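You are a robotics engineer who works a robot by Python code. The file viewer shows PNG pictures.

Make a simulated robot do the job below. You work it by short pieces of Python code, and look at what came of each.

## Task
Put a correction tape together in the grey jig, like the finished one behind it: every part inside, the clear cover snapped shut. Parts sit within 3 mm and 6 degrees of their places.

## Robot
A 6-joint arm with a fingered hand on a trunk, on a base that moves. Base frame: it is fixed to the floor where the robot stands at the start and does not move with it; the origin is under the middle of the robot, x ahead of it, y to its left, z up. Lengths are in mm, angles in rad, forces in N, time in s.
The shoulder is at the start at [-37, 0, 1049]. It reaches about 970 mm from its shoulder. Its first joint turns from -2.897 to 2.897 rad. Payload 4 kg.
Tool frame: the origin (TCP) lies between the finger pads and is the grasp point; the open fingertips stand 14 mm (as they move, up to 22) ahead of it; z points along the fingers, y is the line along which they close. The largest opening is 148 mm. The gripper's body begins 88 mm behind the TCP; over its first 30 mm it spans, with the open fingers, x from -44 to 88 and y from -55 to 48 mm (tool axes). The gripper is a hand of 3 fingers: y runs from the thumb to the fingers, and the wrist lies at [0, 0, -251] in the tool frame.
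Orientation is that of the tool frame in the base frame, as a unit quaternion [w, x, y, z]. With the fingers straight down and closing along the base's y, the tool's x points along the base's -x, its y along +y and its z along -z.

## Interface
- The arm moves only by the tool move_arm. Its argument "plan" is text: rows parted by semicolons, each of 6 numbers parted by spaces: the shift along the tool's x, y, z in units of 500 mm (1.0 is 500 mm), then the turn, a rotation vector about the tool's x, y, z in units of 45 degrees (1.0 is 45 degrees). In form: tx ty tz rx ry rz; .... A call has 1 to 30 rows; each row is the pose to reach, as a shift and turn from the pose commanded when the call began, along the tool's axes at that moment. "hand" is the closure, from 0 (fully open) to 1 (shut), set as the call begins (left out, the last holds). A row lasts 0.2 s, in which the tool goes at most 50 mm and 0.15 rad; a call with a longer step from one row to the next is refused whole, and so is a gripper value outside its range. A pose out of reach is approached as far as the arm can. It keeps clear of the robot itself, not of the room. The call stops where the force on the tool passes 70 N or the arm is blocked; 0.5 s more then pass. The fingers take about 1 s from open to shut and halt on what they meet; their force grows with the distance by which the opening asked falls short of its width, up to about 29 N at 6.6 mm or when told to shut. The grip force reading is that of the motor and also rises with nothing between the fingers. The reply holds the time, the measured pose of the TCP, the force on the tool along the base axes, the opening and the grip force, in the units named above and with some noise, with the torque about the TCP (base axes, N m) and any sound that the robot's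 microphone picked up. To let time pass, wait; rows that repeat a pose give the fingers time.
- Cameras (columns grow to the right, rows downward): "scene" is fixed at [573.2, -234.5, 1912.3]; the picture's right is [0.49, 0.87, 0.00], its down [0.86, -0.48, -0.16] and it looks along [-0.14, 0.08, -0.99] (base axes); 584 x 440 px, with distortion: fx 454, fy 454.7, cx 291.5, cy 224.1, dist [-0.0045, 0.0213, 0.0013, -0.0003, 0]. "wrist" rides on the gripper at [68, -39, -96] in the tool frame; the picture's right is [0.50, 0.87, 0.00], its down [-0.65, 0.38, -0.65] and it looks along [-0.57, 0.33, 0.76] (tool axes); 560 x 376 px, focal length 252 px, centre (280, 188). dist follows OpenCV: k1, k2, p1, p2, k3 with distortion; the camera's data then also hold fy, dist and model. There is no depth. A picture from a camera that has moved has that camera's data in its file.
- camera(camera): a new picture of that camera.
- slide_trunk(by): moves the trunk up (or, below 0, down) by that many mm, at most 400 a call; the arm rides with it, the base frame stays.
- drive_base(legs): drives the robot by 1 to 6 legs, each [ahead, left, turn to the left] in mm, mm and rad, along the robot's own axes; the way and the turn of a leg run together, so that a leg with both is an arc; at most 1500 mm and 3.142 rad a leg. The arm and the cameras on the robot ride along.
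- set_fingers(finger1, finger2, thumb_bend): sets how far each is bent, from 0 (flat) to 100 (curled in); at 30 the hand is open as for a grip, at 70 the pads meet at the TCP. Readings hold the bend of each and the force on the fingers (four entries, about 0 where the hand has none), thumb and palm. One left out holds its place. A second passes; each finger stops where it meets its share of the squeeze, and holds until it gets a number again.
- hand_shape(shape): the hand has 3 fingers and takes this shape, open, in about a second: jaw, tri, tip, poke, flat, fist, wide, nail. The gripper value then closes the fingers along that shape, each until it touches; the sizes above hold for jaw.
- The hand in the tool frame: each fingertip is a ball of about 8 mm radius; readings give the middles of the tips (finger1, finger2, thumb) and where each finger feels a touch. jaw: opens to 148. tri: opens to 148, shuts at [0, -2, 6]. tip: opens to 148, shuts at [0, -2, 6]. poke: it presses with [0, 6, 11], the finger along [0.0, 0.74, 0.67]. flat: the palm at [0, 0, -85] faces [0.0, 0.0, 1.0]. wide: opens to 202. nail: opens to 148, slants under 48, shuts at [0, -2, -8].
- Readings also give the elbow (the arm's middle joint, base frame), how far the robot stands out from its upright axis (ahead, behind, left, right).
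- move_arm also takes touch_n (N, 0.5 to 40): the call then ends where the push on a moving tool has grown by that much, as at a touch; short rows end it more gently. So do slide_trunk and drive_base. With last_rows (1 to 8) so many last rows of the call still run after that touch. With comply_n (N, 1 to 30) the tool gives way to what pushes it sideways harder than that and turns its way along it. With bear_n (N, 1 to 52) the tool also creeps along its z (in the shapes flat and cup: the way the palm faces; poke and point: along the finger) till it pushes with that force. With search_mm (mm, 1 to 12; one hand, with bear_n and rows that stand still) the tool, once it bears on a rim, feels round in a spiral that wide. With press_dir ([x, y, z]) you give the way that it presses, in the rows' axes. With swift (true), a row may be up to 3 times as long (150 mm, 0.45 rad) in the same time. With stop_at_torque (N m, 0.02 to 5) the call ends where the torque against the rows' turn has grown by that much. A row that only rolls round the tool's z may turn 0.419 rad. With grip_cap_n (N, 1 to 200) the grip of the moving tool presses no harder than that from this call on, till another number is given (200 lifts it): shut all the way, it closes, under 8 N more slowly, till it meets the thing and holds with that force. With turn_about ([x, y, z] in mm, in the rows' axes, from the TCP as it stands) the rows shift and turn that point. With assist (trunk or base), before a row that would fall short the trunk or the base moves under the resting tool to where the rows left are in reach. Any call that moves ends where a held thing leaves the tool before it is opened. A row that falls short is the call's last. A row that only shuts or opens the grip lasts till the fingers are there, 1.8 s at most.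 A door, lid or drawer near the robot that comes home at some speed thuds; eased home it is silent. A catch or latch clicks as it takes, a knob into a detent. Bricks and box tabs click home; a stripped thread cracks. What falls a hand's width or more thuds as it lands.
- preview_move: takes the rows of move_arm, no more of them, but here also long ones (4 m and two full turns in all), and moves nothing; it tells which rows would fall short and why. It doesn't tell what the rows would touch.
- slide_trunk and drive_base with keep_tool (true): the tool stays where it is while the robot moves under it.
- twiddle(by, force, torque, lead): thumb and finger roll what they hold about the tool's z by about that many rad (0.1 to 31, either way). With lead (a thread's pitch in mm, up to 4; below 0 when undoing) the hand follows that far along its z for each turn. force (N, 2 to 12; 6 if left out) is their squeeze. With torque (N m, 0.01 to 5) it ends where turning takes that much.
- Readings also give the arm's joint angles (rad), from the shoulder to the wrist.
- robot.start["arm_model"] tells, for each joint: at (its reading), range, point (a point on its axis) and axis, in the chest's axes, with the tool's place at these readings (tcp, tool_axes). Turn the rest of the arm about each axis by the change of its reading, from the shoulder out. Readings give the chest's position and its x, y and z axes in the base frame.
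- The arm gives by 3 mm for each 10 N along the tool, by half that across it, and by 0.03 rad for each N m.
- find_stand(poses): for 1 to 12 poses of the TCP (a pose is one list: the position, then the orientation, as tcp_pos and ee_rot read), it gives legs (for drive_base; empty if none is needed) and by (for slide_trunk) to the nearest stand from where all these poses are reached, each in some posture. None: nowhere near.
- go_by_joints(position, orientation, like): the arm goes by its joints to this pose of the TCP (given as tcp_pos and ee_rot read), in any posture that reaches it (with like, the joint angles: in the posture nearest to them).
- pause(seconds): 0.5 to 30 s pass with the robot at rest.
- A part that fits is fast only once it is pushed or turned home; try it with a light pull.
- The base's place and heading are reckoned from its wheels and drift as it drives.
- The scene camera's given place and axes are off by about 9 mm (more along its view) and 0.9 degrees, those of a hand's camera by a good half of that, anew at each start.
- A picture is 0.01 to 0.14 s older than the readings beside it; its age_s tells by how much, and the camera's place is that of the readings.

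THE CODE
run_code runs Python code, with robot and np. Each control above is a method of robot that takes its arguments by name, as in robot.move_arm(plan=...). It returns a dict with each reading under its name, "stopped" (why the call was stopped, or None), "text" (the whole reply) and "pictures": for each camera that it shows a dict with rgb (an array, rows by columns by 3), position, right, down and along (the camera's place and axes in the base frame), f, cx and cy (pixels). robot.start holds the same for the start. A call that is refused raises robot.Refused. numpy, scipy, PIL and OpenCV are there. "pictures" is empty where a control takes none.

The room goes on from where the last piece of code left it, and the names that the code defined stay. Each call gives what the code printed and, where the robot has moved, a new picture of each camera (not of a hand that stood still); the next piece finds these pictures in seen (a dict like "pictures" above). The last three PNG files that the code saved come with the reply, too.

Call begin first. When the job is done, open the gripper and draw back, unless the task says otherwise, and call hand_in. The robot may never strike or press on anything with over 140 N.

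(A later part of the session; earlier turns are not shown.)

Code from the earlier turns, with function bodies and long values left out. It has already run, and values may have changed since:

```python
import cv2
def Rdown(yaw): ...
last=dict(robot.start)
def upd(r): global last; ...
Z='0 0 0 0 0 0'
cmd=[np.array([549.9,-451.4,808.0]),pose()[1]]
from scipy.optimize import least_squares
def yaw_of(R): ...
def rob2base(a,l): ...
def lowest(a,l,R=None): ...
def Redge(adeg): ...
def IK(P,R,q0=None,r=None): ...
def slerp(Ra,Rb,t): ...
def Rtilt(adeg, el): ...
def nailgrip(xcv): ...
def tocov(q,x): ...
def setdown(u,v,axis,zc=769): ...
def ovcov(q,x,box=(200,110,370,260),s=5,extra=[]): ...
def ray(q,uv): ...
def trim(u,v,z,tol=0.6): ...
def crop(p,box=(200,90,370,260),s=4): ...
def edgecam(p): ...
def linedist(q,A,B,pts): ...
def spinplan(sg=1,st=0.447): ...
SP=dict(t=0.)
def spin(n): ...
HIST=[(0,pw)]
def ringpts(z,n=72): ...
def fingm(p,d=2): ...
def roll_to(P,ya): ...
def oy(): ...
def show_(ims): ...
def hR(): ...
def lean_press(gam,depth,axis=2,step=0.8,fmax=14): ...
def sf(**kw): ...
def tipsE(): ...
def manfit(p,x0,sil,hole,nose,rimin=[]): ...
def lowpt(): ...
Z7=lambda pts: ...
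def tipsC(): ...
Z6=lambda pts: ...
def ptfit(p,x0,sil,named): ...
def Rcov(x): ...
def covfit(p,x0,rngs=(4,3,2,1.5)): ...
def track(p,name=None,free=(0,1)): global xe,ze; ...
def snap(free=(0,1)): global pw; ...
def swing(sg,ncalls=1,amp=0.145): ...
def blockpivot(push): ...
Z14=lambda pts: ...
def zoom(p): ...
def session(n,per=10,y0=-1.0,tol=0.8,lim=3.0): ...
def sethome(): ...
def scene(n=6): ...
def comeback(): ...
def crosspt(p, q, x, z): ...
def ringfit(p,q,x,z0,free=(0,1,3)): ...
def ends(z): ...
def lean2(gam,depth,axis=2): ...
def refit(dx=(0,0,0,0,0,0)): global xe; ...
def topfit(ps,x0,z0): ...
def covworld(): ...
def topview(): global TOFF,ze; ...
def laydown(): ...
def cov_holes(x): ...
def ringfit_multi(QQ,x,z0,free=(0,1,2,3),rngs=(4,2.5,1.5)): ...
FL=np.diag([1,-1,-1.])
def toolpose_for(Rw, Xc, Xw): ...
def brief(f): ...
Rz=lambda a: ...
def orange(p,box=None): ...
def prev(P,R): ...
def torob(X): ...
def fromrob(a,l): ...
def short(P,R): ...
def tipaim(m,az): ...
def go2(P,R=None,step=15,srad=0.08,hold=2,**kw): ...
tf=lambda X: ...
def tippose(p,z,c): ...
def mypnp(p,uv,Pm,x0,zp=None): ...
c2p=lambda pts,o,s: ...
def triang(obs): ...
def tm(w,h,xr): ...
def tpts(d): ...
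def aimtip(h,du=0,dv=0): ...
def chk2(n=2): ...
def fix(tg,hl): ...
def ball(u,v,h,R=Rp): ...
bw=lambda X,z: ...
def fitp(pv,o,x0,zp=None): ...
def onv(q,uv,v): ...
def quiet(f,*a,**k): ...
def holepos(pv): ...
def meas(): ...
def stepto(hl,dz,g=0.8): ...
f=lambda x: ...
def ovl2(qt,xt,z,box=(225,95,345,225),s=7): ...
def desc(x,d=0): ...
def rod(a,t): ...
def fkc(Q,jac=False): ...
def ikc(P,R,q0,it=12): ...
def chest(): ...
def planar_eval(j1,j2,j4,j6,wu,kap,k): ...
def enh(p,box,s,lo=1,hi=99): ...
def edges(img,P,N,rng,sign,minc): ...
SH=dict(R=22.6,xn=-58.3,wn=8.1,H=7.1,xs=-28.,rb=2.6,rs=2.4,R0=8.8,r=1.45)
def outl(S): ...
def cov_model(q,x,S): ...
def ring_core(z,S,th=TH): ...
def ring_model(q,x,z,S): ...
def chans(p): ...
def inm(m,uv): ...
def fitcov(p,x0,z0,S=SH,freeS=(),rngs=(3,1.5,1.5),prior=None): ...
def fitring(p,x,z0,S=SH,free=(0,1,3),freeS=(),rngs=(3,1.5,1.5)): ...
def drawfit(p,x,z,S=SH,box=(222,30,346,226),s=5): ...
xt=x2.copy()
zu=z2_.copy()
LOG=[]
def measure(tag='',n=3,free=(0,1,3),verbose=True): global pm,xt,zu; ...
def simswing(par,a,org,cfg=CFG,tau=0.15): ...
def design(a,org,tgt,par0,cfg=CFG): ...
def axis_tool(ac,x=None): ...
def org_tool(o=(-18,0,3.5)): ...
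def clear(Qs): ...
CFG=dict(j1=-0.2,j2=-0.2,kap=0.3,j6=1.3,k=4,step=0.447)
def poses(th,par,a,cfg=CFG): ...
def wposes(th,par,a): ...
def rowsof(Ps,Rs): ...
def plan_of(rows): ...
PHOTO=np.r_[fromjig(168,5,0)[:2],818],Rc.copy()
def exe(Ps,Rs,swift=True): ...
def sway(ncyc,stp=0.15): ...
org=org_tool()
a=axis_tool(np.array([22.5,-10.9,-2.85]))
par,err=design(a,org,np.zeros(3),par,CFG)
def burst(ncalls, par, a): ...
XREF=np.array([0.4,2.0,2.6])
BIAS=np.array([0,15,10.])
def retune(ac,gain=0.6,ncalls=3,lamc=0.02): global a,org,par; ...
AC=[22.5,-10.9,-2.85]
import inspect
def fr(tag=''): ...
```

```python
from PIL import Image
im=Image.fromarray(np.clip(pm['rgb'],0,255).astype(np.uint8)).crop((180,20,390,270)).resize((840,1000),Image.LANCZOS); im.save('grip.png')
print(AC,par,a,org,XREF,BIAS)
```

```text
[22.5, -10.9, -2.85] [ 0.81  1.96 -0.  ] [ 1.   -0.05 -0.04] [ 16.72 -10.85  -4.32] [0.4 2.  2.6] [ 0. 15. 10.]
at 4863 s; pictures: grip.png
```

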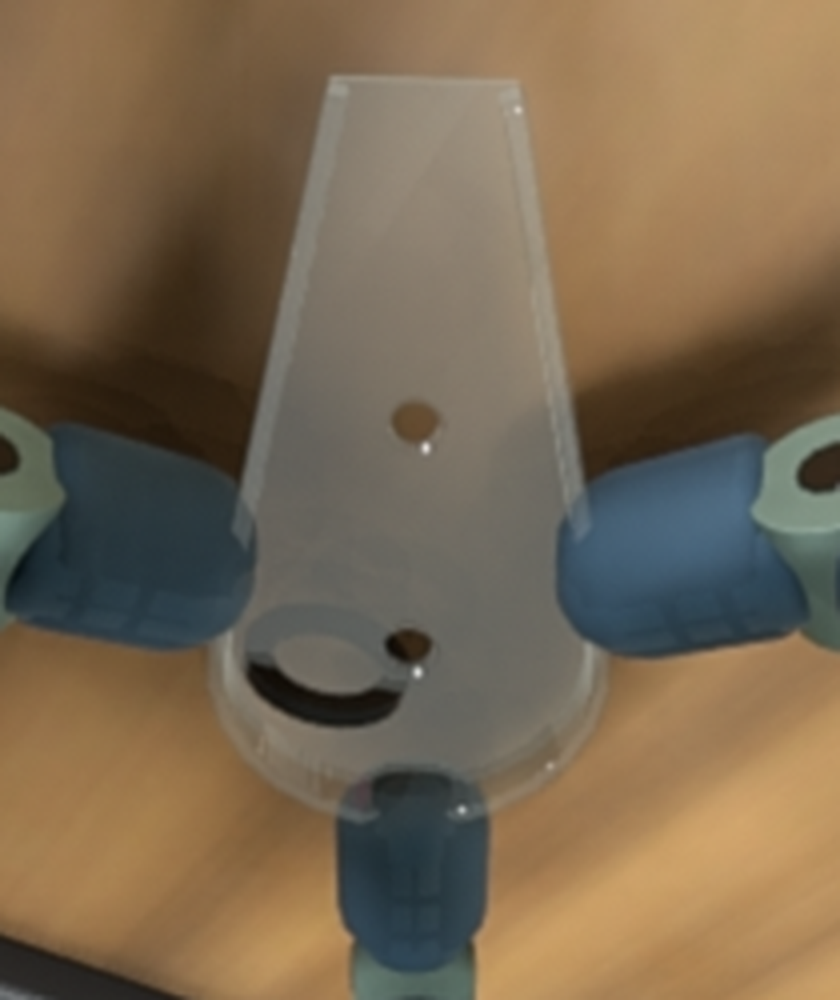

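```python
import types
out=[]
for k,v in list(globals().items()):
    if k.startswith('_') or isinstance(v,types.ModuleType): continue
    if isinstance(v,types.FunctionType): out.append(k+'()')
    elif isinstance(v,(list,dict)): out.append('%s[%d]'%(k,len(v)))
print(' '.join(out[-260:]))
for l in LOG: print(l['tag'],l['t'],round(l['T']),l['x'][:3].round(2),np.degrees(l['x'][3:]).round(1),l['z'][:3].round(2),np.degrees(l['z'][3:]).round(1))
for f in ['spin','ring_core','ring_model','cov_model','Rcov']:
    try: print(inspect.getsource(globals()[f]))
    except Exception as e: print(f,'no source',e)
print(SH)
```

```text
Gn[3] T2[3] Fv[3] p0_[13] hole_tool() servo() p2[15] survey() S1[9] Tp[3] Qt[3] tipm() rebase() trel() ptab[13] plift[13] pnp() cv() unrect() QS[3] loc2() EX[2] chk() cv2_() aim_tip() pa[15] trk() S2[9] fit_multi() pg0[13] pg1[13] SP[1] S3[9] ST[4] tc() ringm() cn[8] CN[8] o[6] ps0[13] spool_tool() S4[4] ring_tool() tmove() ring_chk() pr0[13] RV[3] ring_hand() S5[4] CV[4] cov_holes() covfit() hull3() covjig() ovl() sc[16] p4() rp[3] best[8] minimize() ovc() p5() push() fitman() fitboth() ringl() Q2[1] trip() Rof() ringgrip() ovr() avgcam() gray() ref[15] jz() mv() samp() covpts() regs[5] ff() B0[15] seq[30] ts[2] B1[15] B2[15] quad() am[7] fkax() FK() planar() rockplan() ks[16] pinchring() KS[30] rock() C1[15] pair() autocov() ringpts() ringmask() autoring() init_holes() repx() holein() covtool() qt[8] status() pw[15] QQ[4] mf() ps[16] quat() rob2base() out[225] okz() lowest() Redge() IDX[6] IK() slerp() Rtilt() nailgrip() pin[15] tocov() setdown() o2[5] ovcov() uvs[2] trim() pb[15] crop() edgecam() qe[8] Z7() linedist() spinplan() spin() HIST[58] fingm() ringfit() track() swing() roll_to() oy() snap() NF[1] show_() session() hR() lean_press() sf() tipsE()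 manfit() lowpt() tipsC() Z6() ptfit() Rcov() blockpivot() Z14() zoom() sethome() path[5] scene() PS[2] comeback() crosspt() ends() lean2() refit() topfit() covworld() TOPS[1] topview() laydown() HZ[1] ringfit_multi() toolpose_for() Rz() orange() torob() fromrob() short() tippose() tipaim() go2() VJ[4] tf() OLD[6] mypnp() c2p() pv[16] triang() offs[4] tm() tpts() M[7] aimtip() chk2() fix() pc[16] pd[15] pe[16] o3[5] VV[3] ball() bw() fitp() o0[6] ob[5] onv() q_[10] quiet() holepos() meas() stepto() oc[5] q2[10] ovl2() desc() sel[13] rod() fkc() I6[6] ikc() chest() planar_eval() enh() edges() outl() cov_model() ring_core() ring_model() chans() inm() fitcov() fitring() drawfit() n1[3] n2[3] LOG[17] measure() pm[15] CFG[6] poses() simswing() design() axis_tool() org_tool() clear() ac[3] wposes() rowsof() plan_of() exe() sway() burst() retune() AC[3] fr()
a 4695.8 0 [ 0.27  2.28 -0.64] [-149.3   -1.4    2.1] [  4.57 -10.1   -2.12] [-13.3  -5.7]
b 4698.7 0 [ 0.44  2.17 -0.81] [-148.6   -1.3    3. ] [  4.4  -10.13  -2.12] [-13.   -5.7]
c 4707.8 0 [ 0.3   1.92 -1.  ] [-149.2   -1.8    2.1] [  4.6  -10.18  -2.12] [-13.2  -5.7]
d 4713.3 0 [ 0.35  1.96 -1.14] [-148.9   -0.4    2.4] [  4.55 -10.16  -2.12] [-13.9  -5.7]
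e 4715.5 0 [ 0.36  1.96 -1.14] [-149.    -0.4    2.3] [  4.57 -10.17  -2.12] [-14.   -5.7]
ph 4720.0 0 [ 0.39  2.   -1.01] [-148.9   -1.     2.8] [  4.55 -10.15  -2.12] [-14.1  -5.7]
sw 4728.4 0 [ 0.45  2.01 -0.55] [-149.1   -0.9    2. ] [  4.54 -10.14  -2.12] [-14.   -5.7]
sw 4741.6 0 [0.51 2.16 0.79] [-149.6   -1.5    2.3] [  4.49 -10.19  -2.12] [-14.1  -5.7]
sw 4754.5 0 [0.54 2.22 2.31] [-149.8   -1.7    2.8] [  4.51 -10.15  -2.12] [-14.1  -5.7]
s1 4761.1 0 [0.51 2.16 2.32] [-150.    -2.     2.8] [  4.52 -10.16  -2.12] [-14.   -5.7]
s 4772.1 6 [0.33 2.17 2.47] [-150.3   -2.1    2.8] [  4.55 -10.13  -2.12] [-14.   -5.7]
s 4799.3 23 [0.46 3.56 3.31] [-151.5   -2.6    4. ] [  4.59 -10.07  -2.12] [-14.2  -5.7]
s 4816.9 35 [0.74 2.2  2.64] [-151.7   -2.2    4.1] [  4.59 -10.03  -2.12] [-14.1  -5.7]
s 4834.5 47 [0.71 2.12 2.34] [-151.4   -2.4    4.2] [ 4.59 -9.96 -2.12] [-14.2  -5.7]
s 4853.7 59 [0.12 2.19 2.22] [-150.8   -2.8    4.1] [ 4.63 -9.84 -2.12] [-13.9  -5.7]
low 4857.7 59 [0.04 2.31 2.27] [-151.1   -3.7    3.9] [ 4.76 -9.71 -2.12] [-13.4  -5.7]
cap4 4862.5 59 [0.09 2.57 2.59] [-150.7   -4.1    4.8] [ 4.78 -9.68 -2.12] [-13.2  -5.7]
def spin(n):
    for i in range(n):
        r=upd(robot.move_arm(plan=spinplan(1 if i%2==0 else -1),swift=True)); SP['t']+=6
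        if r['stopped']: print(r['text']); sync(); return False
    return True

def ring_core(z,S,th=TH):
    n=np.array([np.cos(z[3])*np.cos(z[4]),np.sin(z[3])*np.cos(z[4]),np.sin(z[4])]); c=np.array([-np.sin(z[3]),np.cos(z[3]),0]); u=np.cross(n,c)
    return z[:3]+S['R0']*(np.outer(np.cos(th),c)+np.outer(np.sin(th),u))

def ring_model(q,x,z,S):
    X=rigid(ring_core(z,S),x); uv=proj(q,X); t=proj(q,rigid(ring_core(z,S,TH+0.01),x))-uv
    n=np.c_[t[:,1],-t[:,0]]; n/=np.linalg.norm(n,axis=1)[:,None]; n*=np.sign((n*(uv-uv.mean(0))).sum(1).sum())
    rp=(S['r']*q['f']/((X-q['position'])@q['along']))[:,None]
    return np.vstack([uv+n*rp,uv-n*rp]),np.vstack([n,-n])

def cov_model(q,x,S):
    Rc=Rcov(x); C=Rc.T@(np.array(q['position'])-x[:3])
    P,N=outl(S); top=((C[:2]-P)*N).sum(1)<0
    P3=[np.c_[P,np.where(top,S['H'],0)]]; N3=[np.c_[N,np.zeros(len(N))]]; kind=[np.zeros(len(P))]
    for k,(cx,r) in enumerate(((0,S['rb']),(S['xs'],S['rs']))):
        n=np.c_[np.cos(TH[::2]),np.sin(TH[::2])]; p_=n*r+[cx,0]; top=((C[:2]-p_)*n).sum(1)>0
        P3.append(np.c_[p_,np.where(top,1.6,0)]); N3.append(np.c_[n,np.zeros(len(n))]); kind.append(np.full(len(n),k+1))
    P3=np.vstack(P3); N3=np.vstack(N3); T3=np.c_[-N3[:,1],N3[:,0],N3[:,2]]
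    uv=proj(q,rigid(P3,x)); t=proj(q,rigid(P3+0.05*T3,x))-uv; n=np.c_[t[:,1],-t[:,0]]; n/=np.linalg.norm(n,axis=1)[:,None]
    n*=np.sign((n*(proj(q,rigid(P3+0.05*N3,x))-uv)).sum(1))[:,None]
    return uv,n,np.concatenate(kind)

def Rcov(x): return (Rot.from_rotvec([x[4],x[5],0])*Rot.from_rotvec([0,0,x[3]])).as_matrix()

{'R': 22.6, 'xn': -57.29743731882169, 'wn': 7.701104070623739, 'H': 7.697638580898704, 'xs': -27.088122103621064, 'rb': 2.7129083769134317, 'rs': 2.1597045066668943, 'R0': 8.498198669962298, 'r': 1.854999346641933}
at 4863 s; pictures: none, as the robot has not moved
```

```python
np.set_printoptions(suppress=True,linewidth=200)
for h in HIST:
    try: print([np.round(e,2) if not isinstance(e,(str,dict)) else (e if isinstance(e,str) else '..') for e in h])
    except Exception as e: print(str(h)[:200])
```

```text
[np.int64(0), '..']
[np.float64(30.0), '..']
[np.float64(30.0), '..']
[np.float64(90.0), '..']
[np.float64(150.0), '..']
[np.float64(210.0), '..']
[np.float64(270.0), '..']
[np.float64(330.0), '..']
[np.float64(390.0), '..']
[np.float64(450.0), '..']
[np.float64(510.0), '..']
[np.float64(510.0), '..']
[np.float64(510.0), '..']
[np.float64(510.0), '..']
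[np.float64(510.0), '..']
[np.float64(510.0), '..']
[np.float64(546.0), '..']
[np.float64(582.0), '..']
[np.float64(582.0), '..']
[np.float64(612.0), '..']
[np.float64(642.0), '..']
[np.float64(642.0), '..']
[np.float64(642.0), '..']
[np.float64(642.0), '..']
[np.float64(642.0), '..']
[np.float64(642.0), '..']
[np.float64(642.0), '..']
[np.float64(642.0), '..']
[np.float64(642.0), '..']
[np.float64(642.0), '..']
[np.float64(642.0), '..']
[np.float64(642.0), '..']
[np.float64(642.0), '..']
[np.float64(642.0), '..']
[np.float64(702.0), '..']
[np.float64(762.0), '..']
[np.float64(822.0), '..']
[np.float64(882.0), '..']
[np.float64(942.0), '..']
[np.float64(1002.0), '..']
[np.float64(1062.0), '..']
[np.float64(1122.0), '..']
[np.float64(1182.0), '..']
[np.float64(1242.0), '..']
[np.float64(1302.0), '..']
[np.float64(1362.0), '..']
[np.float64(1362.0), '..']
[np.float64(1422.0), '..']
[np.float64(1482.0), '..']
[np.float64(1542.0), '..']
[np.float64(1542.0), '..']
[np.float64(1542.0), '..']
[np.float64(1542.0), '..']
[np.float64(1542.0), '..']
[np.float64(1542.0), '..']
[np.float64(1602.0), '..']
[np.float64(1662.0), '..']
[np.float64(1722.0), '..']
at 4863 s; pictures: none, as the robot has not moved
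```

```python
print([ (i,int(h[0]),round(h[1].get('time',0)) if 'time' in h[1] else '') for i,h in enumerate(HIST)])
print(HIST[0][1].keys())
idx=[0,4,8,10,17,20,33,36,39,42,45,49,54,55,56,57]
ims=[]
for i in idx:
    p=HIST[i][1]; im=Image.fromarray(np.clip(p['rgb']*1.3,0,255).astype(np.uint8)).crop((190,40,390,240)).resize((400,400),Image.LANCZOS); im=np.array(im)
    cv2.putText(im,'%d t%d'%(i,HIST[i][0]),(5,20),0,0.7,(255,255,0),2); ims.append(im)
Image.fromarray(np.vstack([np.hstack(ims[r*4:r*4+4]) for r in range(4)])).save('hist.png')
```

```text
[(0, 0, ''), (1, 30, ''), (2, 30, ''), (3, 90, ''), (4, 150, ''), (5, 210, ''), (6, 270, ''), (7, 330, ''), (8, 390, ''), (9, 450, ''), (10, 510, ''), (11, 510, ''), (12, 510, ''), (13, 510, ''), (14, 510, ''), (15, 510, ''), (16, 546, ''), (17, 582, ''), (18, 582, ''), (19, 612, ''), (20, 642, ''), (21, 642, ''), (22, 642, ''), (23, 642, ''), (24, 642, ''), (25, 642, ''), (26, 642, ''), (27, 642, ''), (28, 642, ''), (29, 642, ''), (30, 642, ''), (31, 642, ''), (32, 642, ''), (33, 642, ''), (34, 702, ''), (35, 762, ''), (36, 822, ''), (37, 882, ''), (38, 942, ''), (39, 1002, ''), (40, 1062, ''), (41, 1122, ''), (42, 1182, ''), (43, 1242, ''), (44, 1302, ''), (45, 1362, ''), (46, 1362, ''), (47, 1422, ''), (48, 1482, ''), (49, 1542, ''), (50, 1542, ''), (51, 1542, ''), (52, 1542, ''), (53, 1542, ''), (54, 1542, ''), (55, 1602, ''), (56, 1662, ''), (57, 1722, '')]
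dict_keys(['position', 'right', 'down', 'along', 'f', 'cx', 'cy', 'age_s', 'rgb', 'tcp', 'R', 'tips', 'cmd', 'rgbf', 'F'])
at 4863 s; pictures: hist.png
```

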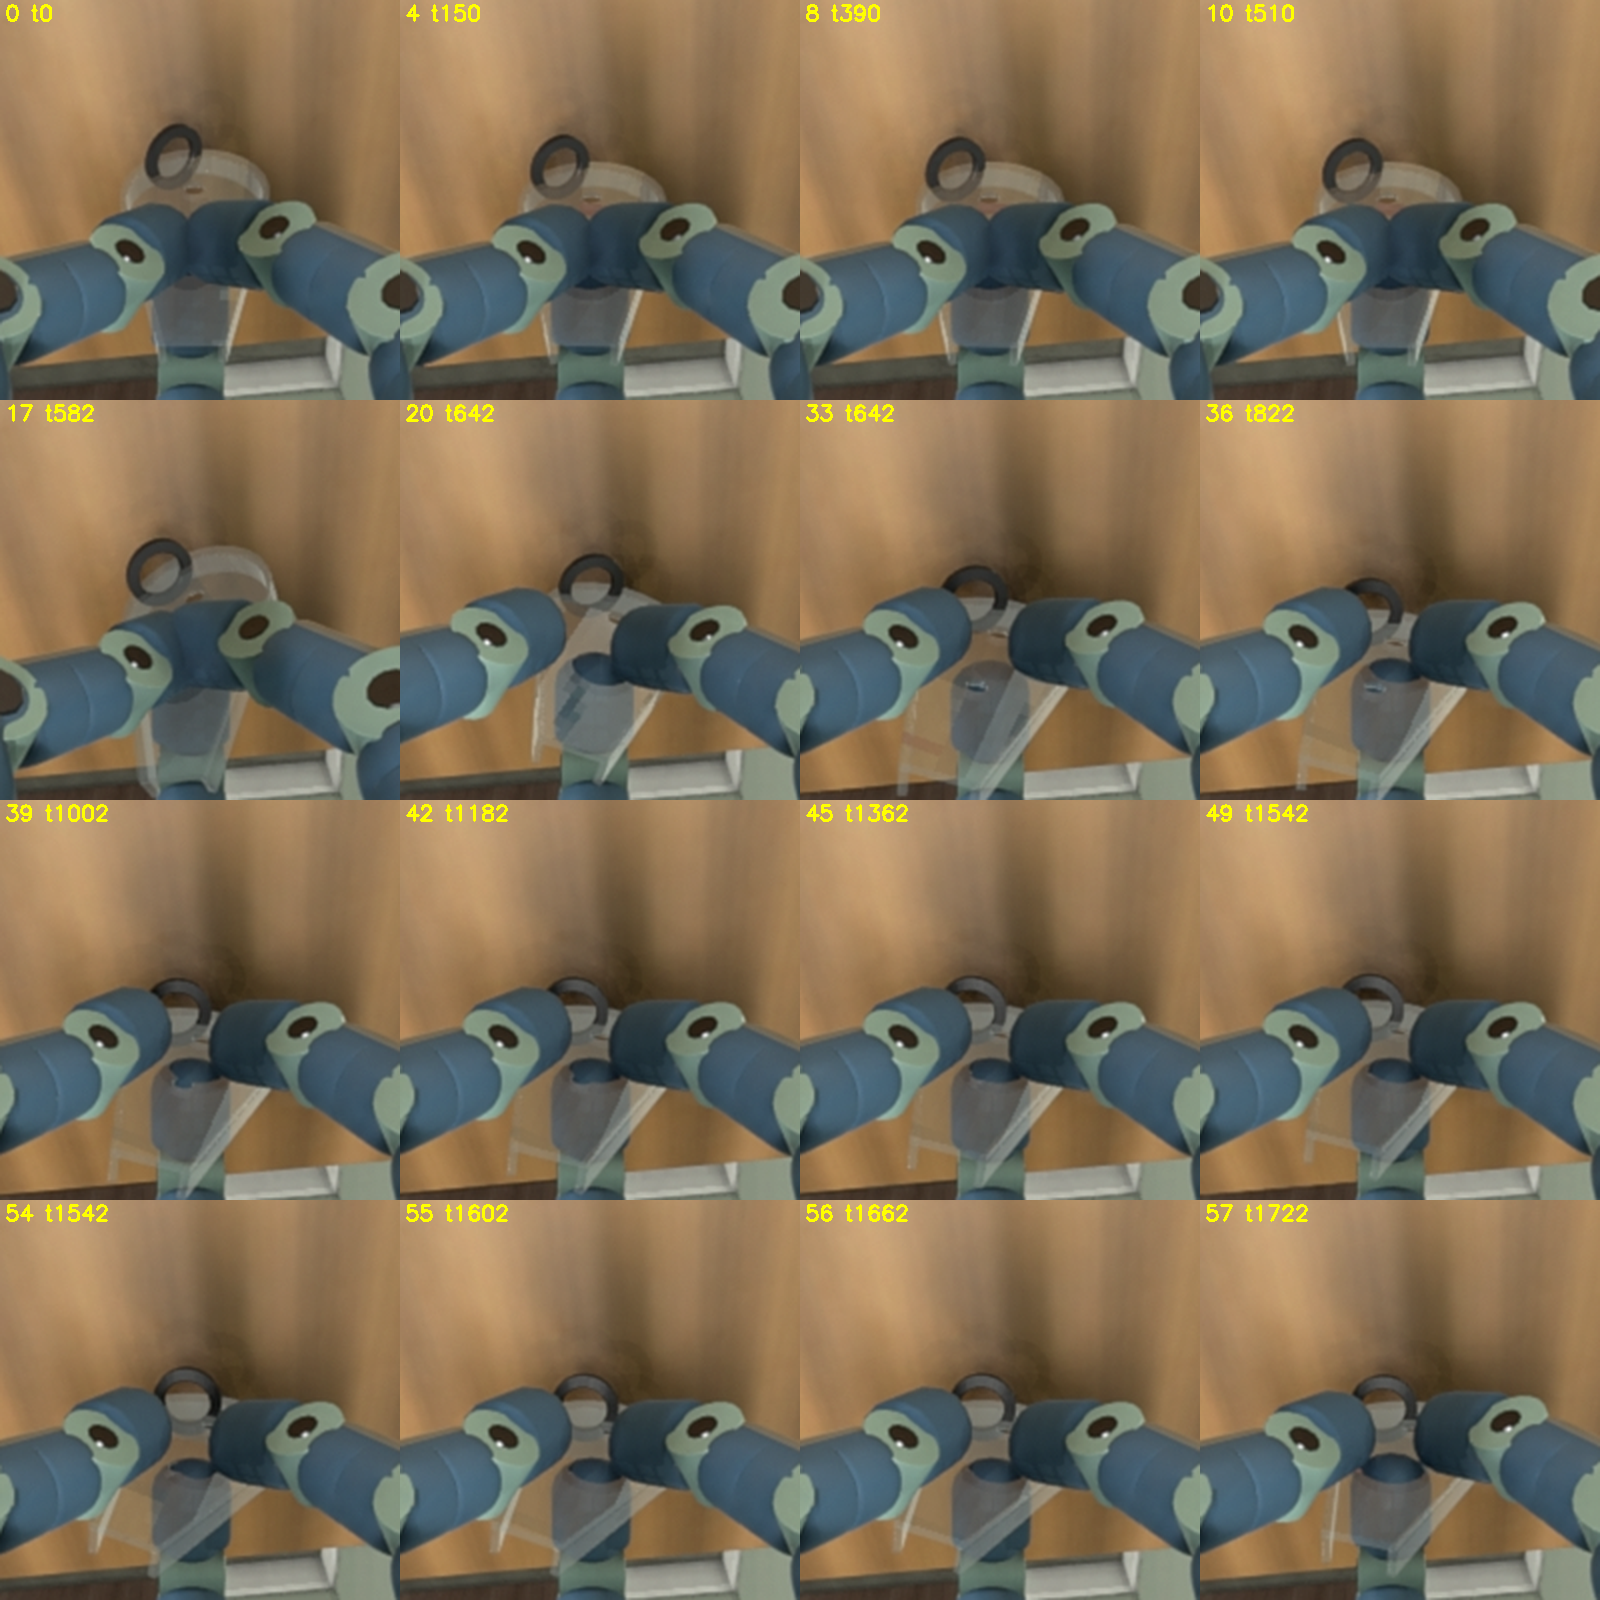

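```python
import time
go2(*PHOTO,step=20); CFG['step']=0.39; XREF=np.array([0.3,2.3,3.0]); BIAS=np.array([0,11,7.])
measure('up'); t0=time.time()
for i in range(5):
    w=retune(AC,ncalls=3); ok,ts=burst(3,par,a); print(w.round(1),par.round(3),ts); measure('s')
    if not ok or np.abs(np.degrees(xt[4:])).max()>7.5 or np.abs(xt[:3]-XREF).max()>1.6: break
print(time.time()-t0,last['time_s']); show_([drawfit(pm,xt,zu)])
```

```text
up t59 hand [0.05 2.2  2.29] [-151.3   -2.6    4.7] [67, 14, 24] 0.36 | ring 4.66 -9.85 az -14.1 89 0.29 | f [1.3, 1.1, 1.5]
[2.5 1.  7.1] [ 0.82  1.98 -0.05] [(30, 7.1), (30, 7.1), (28, 7.1)]
s t76 hand [0.61 2.39 2.1 ] [-151.7   -2.     4. ] [65, 14, 24] 0.34 | ring 4.68 -9.75 az -13.8 86 0.28 | f [2.8, 1.6, 2.9]
[-3.1 -0.9  9. ] [ 0.82  1.98 -0.03] [(30, 7.1), (30, 7.0), (28, 6.8)]
s t94 hand [0.37 2.56 2.08] [-151.9   -2.2    4.5] [67, 14, 24] 0.36 | ring 4.74 -9.61 az -13.8 86 0.29 | f [2.8, 1.7, 3.0]
[-0.7 -2.6  9.2] [ 0.82  1.97 -0.03] [(30, 7.2), (30, 7.1), (28, 6.8)]
s t111 hand [0.67 2.59 2.37] [-151.7   -2.1    3.8] [67, 14, 24] 0.36 | ring 4.72 -9.52 az -13.7 86 0.28 | f [3.3, 2.3, 3.6]
[-3.7 -2.9  6.3] [ 0.82  1.97 -0.02] [(30, 7.1), (30, 7.0), (28, 6.8)]
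s t129 hand [0.49 2.5  2.56] [-152.2   -2.4    3.1] [67, 12, 24] 0.35 | ring 4.76 -9.35 az -14.0 87 0.31 | f [2.7, 1.5, 2.9]
[-1.9 -2.   4.4] [ 0.81  1.97 -0.05] [(30, 7.2), (30, 7.0), (28, 6.8)]
s t147 hand [0.46 2.36 3.02] [-152.1   -2.2    3.4] [67, 12, 24] 0.38 | ring 4.80 -9.24 az -13.8 87 0.31 | f [3.0, 1.2, 3.1]
83.3324043750763 4988.7
at 4989 s; pictures: scene, wrist, s4.png
```

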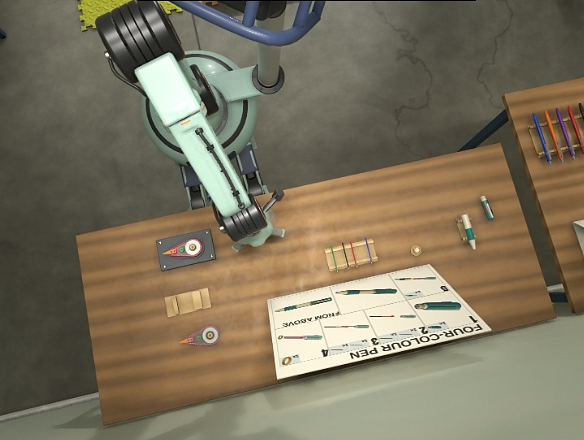

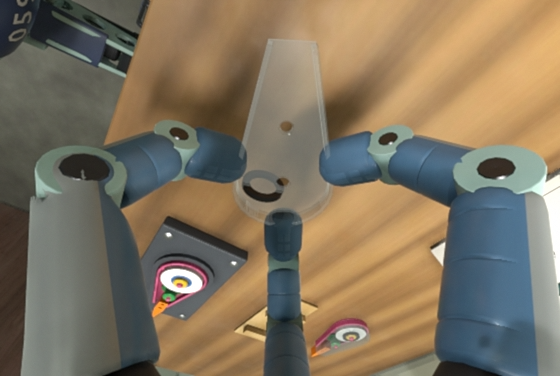

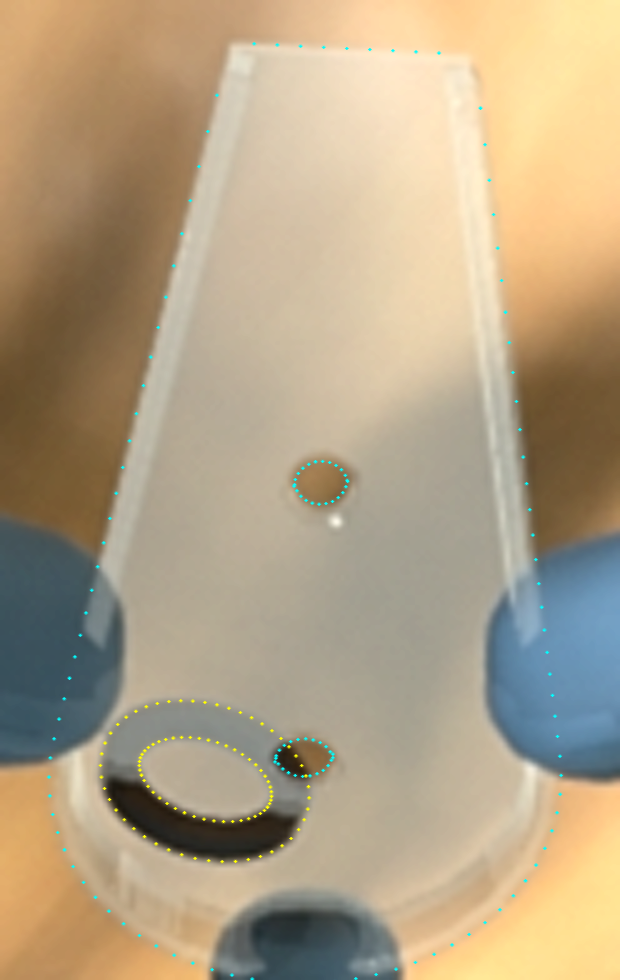

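```python
RUN=[]; EST=dict(lam=0.0035,o=np.array([-19,0,5.0]))
def acfor(lat,efac=0.5):
    r=zu[:3]-EST['o']; rp=np.hypot(*r[:2]); ps=np.arctan2(r[1],r[0])-lat/np.linalg.norm(r); e=np.arctan2(r[2],rp)*efac
    return np.array([np.cos(ps)*np.cos(e),np.sin(ps)*np.cos(e),np.sin(e)])
def step_(ac,nc=5,verbose=True):
    global BIAS
    x0,z0,T0=xt.copy(),zu.copy(),SP['t']; w=retune(ac,gain=0.6,ncalls=nc); ok,ts=burst(nc,par,a); measure('s',verbose=False)
    BIAS=np.clip(BIAS+0.15*((xt[:3]-x0[:3])/(nc*0.02)-w),-25,25)
    am=-(Rcov((x0+xt)/2).T@FL@a); RUN.append(dict(dT=SP['t']-T0,a=am,z0=z0,z1=zu.copy(),x=xt.copy(),T=SP['t']))
    ff=[last['finger forces'][i] for i in (0,1,4)]
    bad=(not ok) or np.abs(np.degrees(xt[4:])).max()>8 or np.abs(xt[:3]-XREF).max()>1.8 or abs(np.degrees(xt[3])+151)>9 or min(ff)<0.6 or np.abs(zu[:2]-z0[:2]).max()>3
    if verbose or bad: print('T%d ring %.2f %.2f az %.1f | hand %s %s f %s bias %s'%(SP['t'],zu[0],zu[1],np.degrees(zu[3]),xt[:3].round(1),np.degrees(xt[3:]).round(1),ff,BIAS.round(0)),'BAD' if bad else '')
    return not bad
t0=time.time()
while time.time()-t0<420:
    if not step_(acfor(2.0),5): break
print(last['time_s']); show_([drawfit(pm,xt,zu)])
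```

```text
T176 ring 4.86 -8.96 az -13.8 | hand [0.4 2.8 2.5] [-151.9   -2.3    3.6] f [2.9, 1.2, 3.0] bias [ 0. 12.  6.] 
T206 ring 4.87 -8.76 az -13.9 | hand [0.6 2.4 2.9] [-151.3   -2.7    4.1] f [2.7, 1.5, 2.9] bias [ 1. 12.  6.] 
T235 ring 4.92 -8.50 az -13.6 | hand [0.5 3.  2.5] [-151.7   -2.4    4.3] f [2.9, 1.4, 2.9] bias [ 1. 13.  6.] 
T265 ring 4.93 -8.27 az -13.9 | hand [0.5 2.9 2.4] [-151.8   -2.7    3.8] f [2.8, 1.4, 2.9] bias [ 1. 13.  5.] 
T295 ring 5.00 -8.04 az -13.8 | hand [0.4 2.7 2.9] [-151.9   -2.6    3.9] f [2.8, 1.6, 2.9] bias [ 1. 13.  5.] 
T324 ring 5.05 -7.82 az -13.7 | hand [0.5 2.8 2.8] [-152.    -2.3    4.4] f [2.6, 1.5, 2.9] bias [ 1. 14.  5.] 
T354 ring 5.11 -7.55 az -13.4 | hand [0.4 2.8 2.9] [-151.8   -2.8    4.6] f [2.8, 1.5, 3.0] bias [ 1. 14.  5.] 
T384 ring 5.11 -7.35 az -13.5 | hand [0.4 2.5 2.8] [-151.8   -2.5    3.3] f [2.7, 1.2, 2.8] bias [ 1. 14.  5.] 
T413 ring 5.17 -7.12 az -13.4 | hand [0.3 2.6 3. ] [-151.8   -3.1    4.8] f [2.8, 1.4, 3.0] bias [ 1. 15.  5.] 
T443 ring 5.17 -6.87 az -13.3 | hand [0.5 2.8 2.9] [-151.7   -2.6    4.5] f [2.9, 1.6, 3.2] bias [ 1. 15.  5.] 
T472 ring 5.25 -6.69 az -13.2 | hand [0.7 2.6 3.2] [-151.4   -2.2    5.5] f [3.3, 2.3, 3.5] bias [ 2. 15.  5.] 
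T502 ring 5.21 -6.40 az -13.2 | hand [0.4 2.4 2.6] [-152.    -2.9    3.6] f [2.8, 1.2, 3.1] bias [ 2. 15.  5.] 
T532 ring 5.25 -6.22 az -13.1 | hand [0.5 2.5 3. ] [-151.6   -3.     4. ] f [3.0, 1.5, 2.9] bias [ 2. 16.  5.] 
T561 ring 5.23 -5.99 az -13.3 | hand [0.4 2.4 3. ] [-151.7   -2.5    3.4] f [2.9, 1.2, 3.0] bias [ 2. 16.  5.] 
T591 ring 5.29 -5.79 az -13.3 | hand [0.5 2.5 3.2] [-151.7   -2.7    4.4] f [2.6, 1.6, 2.9] bias [ 2. 16.  5.] 
T620 ring 5.29 -5.57 az -13.2 | hand [0.4 2.2 2.9] [-151.4   -2.8    4.4] f [2.9, 1.5, 2.9] bias [ 2. 16.  5.] 
5614.5
at 5614 s; pictures: scene, wrist, s5.png
```

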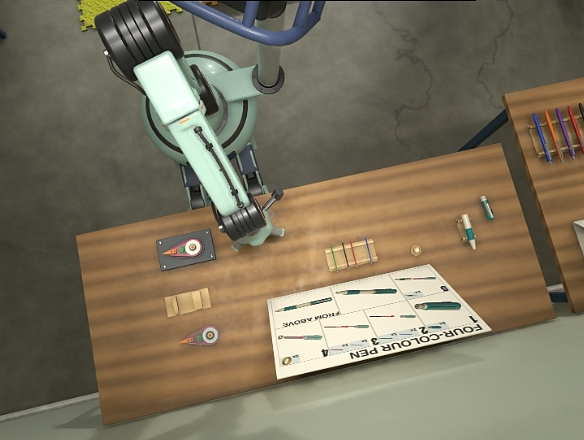

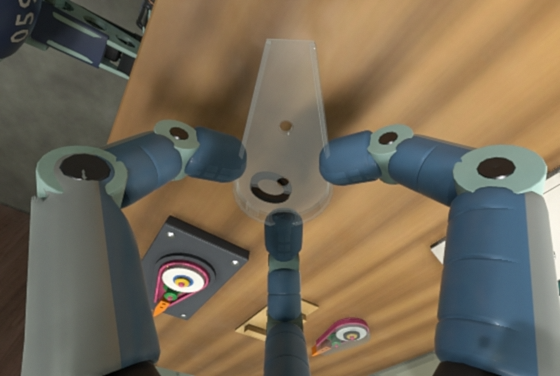

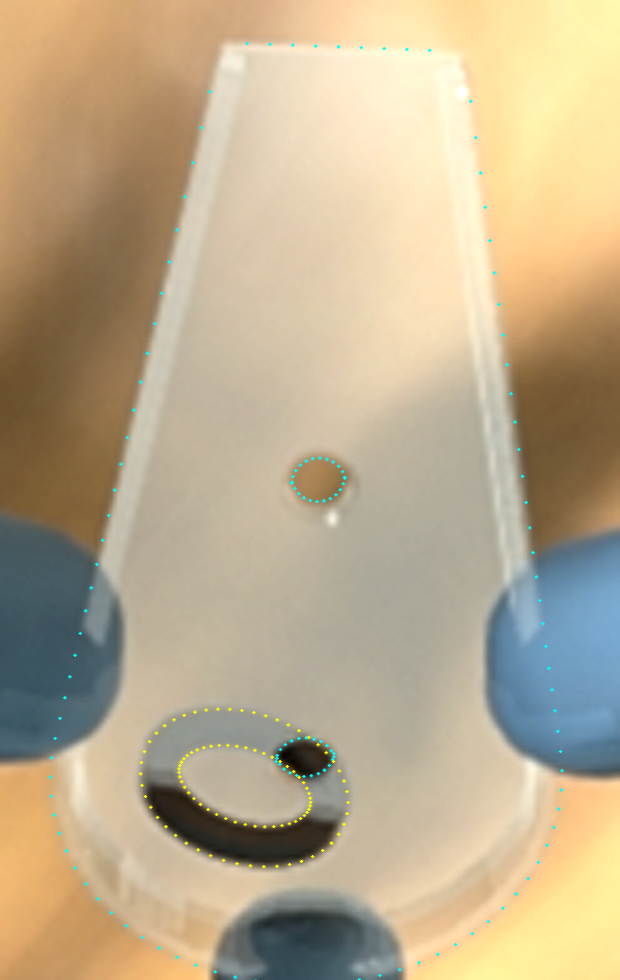

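```python
def fitest(R_=None,verbose=True):
    R_=RUN if R_ is None else R_
    A=np.array([r['a'] for r in R_]); dT=np.array([r['dT'] for r in R_]); Zm=np.array([(r['z0'][:3]+r['z1'][:3])/2 for r in R_]); Z1=np.array([r['z1'][:2] for r in R_])
    def f(v):
        a_=A@rod(np.array([0,0,1.]),v[5]).T; a_=a_+np.outer(np.ones(len(A)),[0,0,v[6]]); a_/=np.linalg.norm(a_,axis=1)[:,None]
        r=Zm-[v[3],0,v[4]]; V=v[2]*1e-3*(r-(r*a_).sum(1)[:,None]*a_+v[7]*r)
        return np.r_[((v[:2]+np.cumsum(V[:,:2]*dT[:,None],0)-Z1)/0.04).ravel(),(v[2]-3.3)/1.5,(v[3]+19)/5,(v[4]-5)/5,v[5]/0.02,v[6]/0.03,(v[7]-0.002)/0.002]
    s=least_squares(f,np.r_[R_[0]['z0'][:2],3.3,-19,5,0,0,0.002]); sd=np.sqrt(np.diag(np.linalg.inv(s.jac.T@s.jac)))
    if verbose: print('lam,x0,z0,dpsi,de,kap',s.x[2:].round(3),sd[2:].round(3),'rms',(0.04*np.sqrt(np.mean(s.fun[:-6]**2))).round(3))
    return s.x
fitest()
t0=time.time(); i=0
while time.time()-t0<420:
    lat,ef=[(0.3,0.5),(2.0,0.75)][(i//8)%2]; i+=1
    if not step_(acfor(lat,ef),5): break
fitest(); print(last['time_s'])
```

```text
lam,x0,z0,dpsi,de,kap [  2.85 -21.15   6.61   0.01  -0.     0.  ] [0.82 1.67 1.72 0.02 0.03 0.  ] rms 0.02
T650 ring 5.20 -5.55 az -13.4 | hand [0.6 2.4 2.7] [-151.2   -2.     4. ] f [2.9, 1.2, 2.8] bias [ 3. 16.  4.] 
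T680 ring 5.18 -5.50 az -13.3 | hand [0.4 2.7 3.1] [-151.4   -2.9    4. ] f [2.9, 1.7, 3.0] bias [ 3. 16.  5.] 
T709 ring 5.16 -5.40 az -12.9 | hand [0.6 2.5 2.9] [-151.1   -3.2    4.7] f [2.8, 1.6, 2.7] bias [ 3. 16.  5.] 
T739 ring 5.07 -5.38 az -12.7 | hand [0.5 2.5 3. ] [-151.1   -2.4    3.9] f [2.7, 1.2, 2.9] bias [ 3. 17.  5.] 
T768 ring 5.04 -5.34 az -12.8 | hand [0.5 2.5 3. ] [-151.3   -2.2    3.8] f [2.7, 1.6, 2.9] bias [ 4. 17.  5.] 
T798 ring 5.00 -5.31 az -13.1 | hand [0.5 2.3 3.1] [-151.1   -2.7    4.5] f [2.9, 1.5, 3.0] bias [ 4. 17.  5.] 
T828 ring 4.94 -5.26 az -12.8 | hand [0.6 2.5 3.1] [-151.    -2.5    4.7] f [2.9, 1.5, 2.9] bias [ 4. 17.  5.] 
T857 ring 4.92 -5.21 az -13.0 | hand [0.6 2.5 3.1] [-151.2   -2.4    4.6] f [2.8, 1.4, 2.9] bias [ 4. 17.  5.] 
T887 ring 4.86 -5.04 az -13.0 | hand [0.4 2.6 2.9] [-151.5   -2.4    4.1] f [2.9, 1.3, 2.8] bias [ 4. 18.  5.] 
T916 ring 4.80 -4.93 az -12.9 | hand [0.4 2.3 3. ] [-151.3   -2.1    4.2] f [2.9, 1.5, 2.7] bias [ 4. 17.  5.] 
T946 ring 4.83 -4.91 az -13.2 | hand [0.6 2.4 3.4] [-151.5   -2.6    4.4] f [2.8, 2.1, 3.2] bias [ 5. 17.  5.] 
T976 ring 4.78 -4.87 az -13.5 | hand [0.4 2.3 2.9] [-151.2   -2.8    4.8] f [3.0, 1.5, 2.8] bias [ 5. 17.  5.] 
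T1005 ring 4.79 -4.88 az -14.0 | hand [0.6 2.3 3. ] [-151.4   -2.4    4.4] f [2.8, 1.7, 3.0] bias [ 5. 17.  5.] 
T1035 ring 4.74 -4.89 az -14.1 | hand [0.3 2.3 2.8] [-151.5   -2.1    4. ] f [2.9, 1.2, 3.0] bias [ 5. 17.  5.] 
T1064 ring 4.67 -4.87 az -14.5 | hand [0.4 2.2 3.6] [-151.6   -2.3    4.3] f [3.1, 1.6, 2.9] bias [ 5. 17.  6.] 
lam,x0,z0,dpsi,de,kap [  1.28 -46.37  14.67   0.12   0.04   0.  ] [0.12 3.41 1.54 0.01 0.01 0.  ] rms 0.111
6202.2
at 6202 s; pictures: scene, wrist
```

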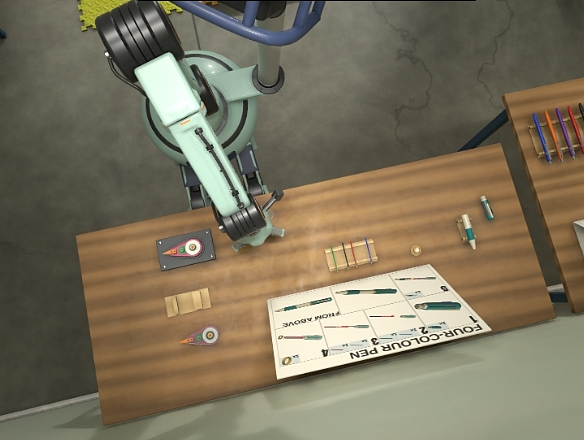

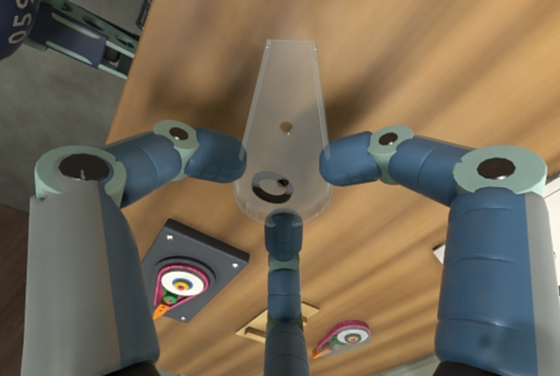

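```python
def AB(z=None):
    z=zu if z is None else z; c=np.array([-np.sin(z[3]),np.cos(z[3])]); return z[:2]-8.3*c,z[:2]+8.3*c
def rep(tag=''):
    A_,B_=AB(); print('%s T%d t%d ring %s az %.2f A %s B %s | %s %s'%(tag,SP['t'],last['time_s'],zu[:2].round(2),np.degrees(zu[3]),A_.round(2),B_.round(2),xt[:3].round(1),np.degrees(xt[3:]).round(1)))
for r in RUN[-10:]: print(int(r['T']),[e.round(2) for e in AB(r['z1'])])
for i in range(3):
    measure('r',n=6,verbose=False); rep('rest'); upd(robot.pause(seconds=15))
measure('r',n=6,verbose=False); rep('rest')
EST['o']=np.array([-20.5,0,6.5])
for i in range(5):
    if not step_(acfor(6,0.5),2,False): break
    rep('lat6')
for i in range(3):
    upd(robot.pause(seconds=10)); measure('r',n=6,verbose=False); rep('rest')
```

```text
798 [array([  3.12, -13.39]), array([6.87, 2.78])]
828 [array([  3.09, -13.35]), array([6.78, 2.83])]
857 [array([  3.05, -13.3 ]), array([6.79, 2.88])]
887 [array([  2.98, -13.13]), array([6.73, 3.04])]
916 [array([  2.96, -13.02]), array([6.65, 3.16])]
946 [array([  2.94, -12.99]), array([6.72, 3.17])]
976 [array([  2.85, -12.94]), array([6.72, 3.2 ])]
1005 [array([  2.78, -12.93]), array([6.81, 3.17])]
1035 [array([  2.72, -12.94]), array([6.76, 3.16])]
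1064 [array([  2.59, -12.9 ]), array([6.75, 3.17])]
rest T1064 t6202 ring [ 4.67 -4.87] az -14.55 A [  2.58 -12.91] B [6.75 3.16] | [0.4 2.2 3.6] [-151.5   -2.2    4.4]
rest T1064 t6218 ring [ 4.68 -4.87] az -14.52 A [  2.59 -12.9 ] B [6.76 3.17] | [0.4 2.2 3.6] [-151.6   -2.3    4.3]
rest T1064 t6233 ring [ 4.68 -4.88] az -14.52 A [  2.6  -12.91] B [6.76 3.16] | [0.4 2.2 3.6] [-151.6   -2.3    4.4]
rest T1064 t6249 ring [ 4.67 -4.87] az -14.56 A [  2.59 -12.9 ] B [6.76 3.17] | [0.4 2.2 3.6] [-151.6   -2.3    4.4]
lat6 T1076 t6266 ring [ 4.77 -4.87] az -14.46 A [  2.7  -12.91] B [6.84 3.16] | [0.6 2.4 3.1] [-151.6   -2.7    4.6]
lat6 T1088 t6284 ring [ 4.76 -4.85] az -15.09 A [  2.6  -12.86] B [6.93 3.17] | [0.5 2.3 2.7] [-151.6   -2.7    4.5]
lat6 T1100 t6303 ring [ 4.82 -4.92] az -16.08 A [  2.52 -12.89] B [7.12 3.06] | [0.3 2.3 3.2] [-152.1   -1.7    4.9]
lat6 T1112 t6320 ring [ 4.93 -4.79] az -15.69 A [  2.68 -12.78] B [7.17 3.2 ] | [0.5 2.2 2.7] [-151.8   -2.5    4.6]
lat6 T1124 t6339 ring [ 4.9  -4.82] az -15.99 A [  2.61 -12.8 ] B [7.18 3.16] | [0.4 2.1 2.9] [-151.9   -1.2    4. ]
rest T1124 t6349 ring [ 4.91 -4.84] az -15.95 A [  2.63 -12.82] B [7.19 3.14] | [0.6 2.2 2.9] [-151.6   -1.3    4.3]
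rest T1124 t6360 ring [ 4.93 -4.83] az -16.27 A [  2.6 -12.8] B [7.26 3.14] | [0.5 2.1 3. ] [-151.9   -1.4    4.5]
rest T1124 t6370 ring [ 4.93 -4.82] az -16.29 A [  2.6  -12.79] B [7.26 3.15] | [0.5 2.1 3. ] [-151.9   -1.5    4.5]
at 6371 s; pictures: scene, wrist
```

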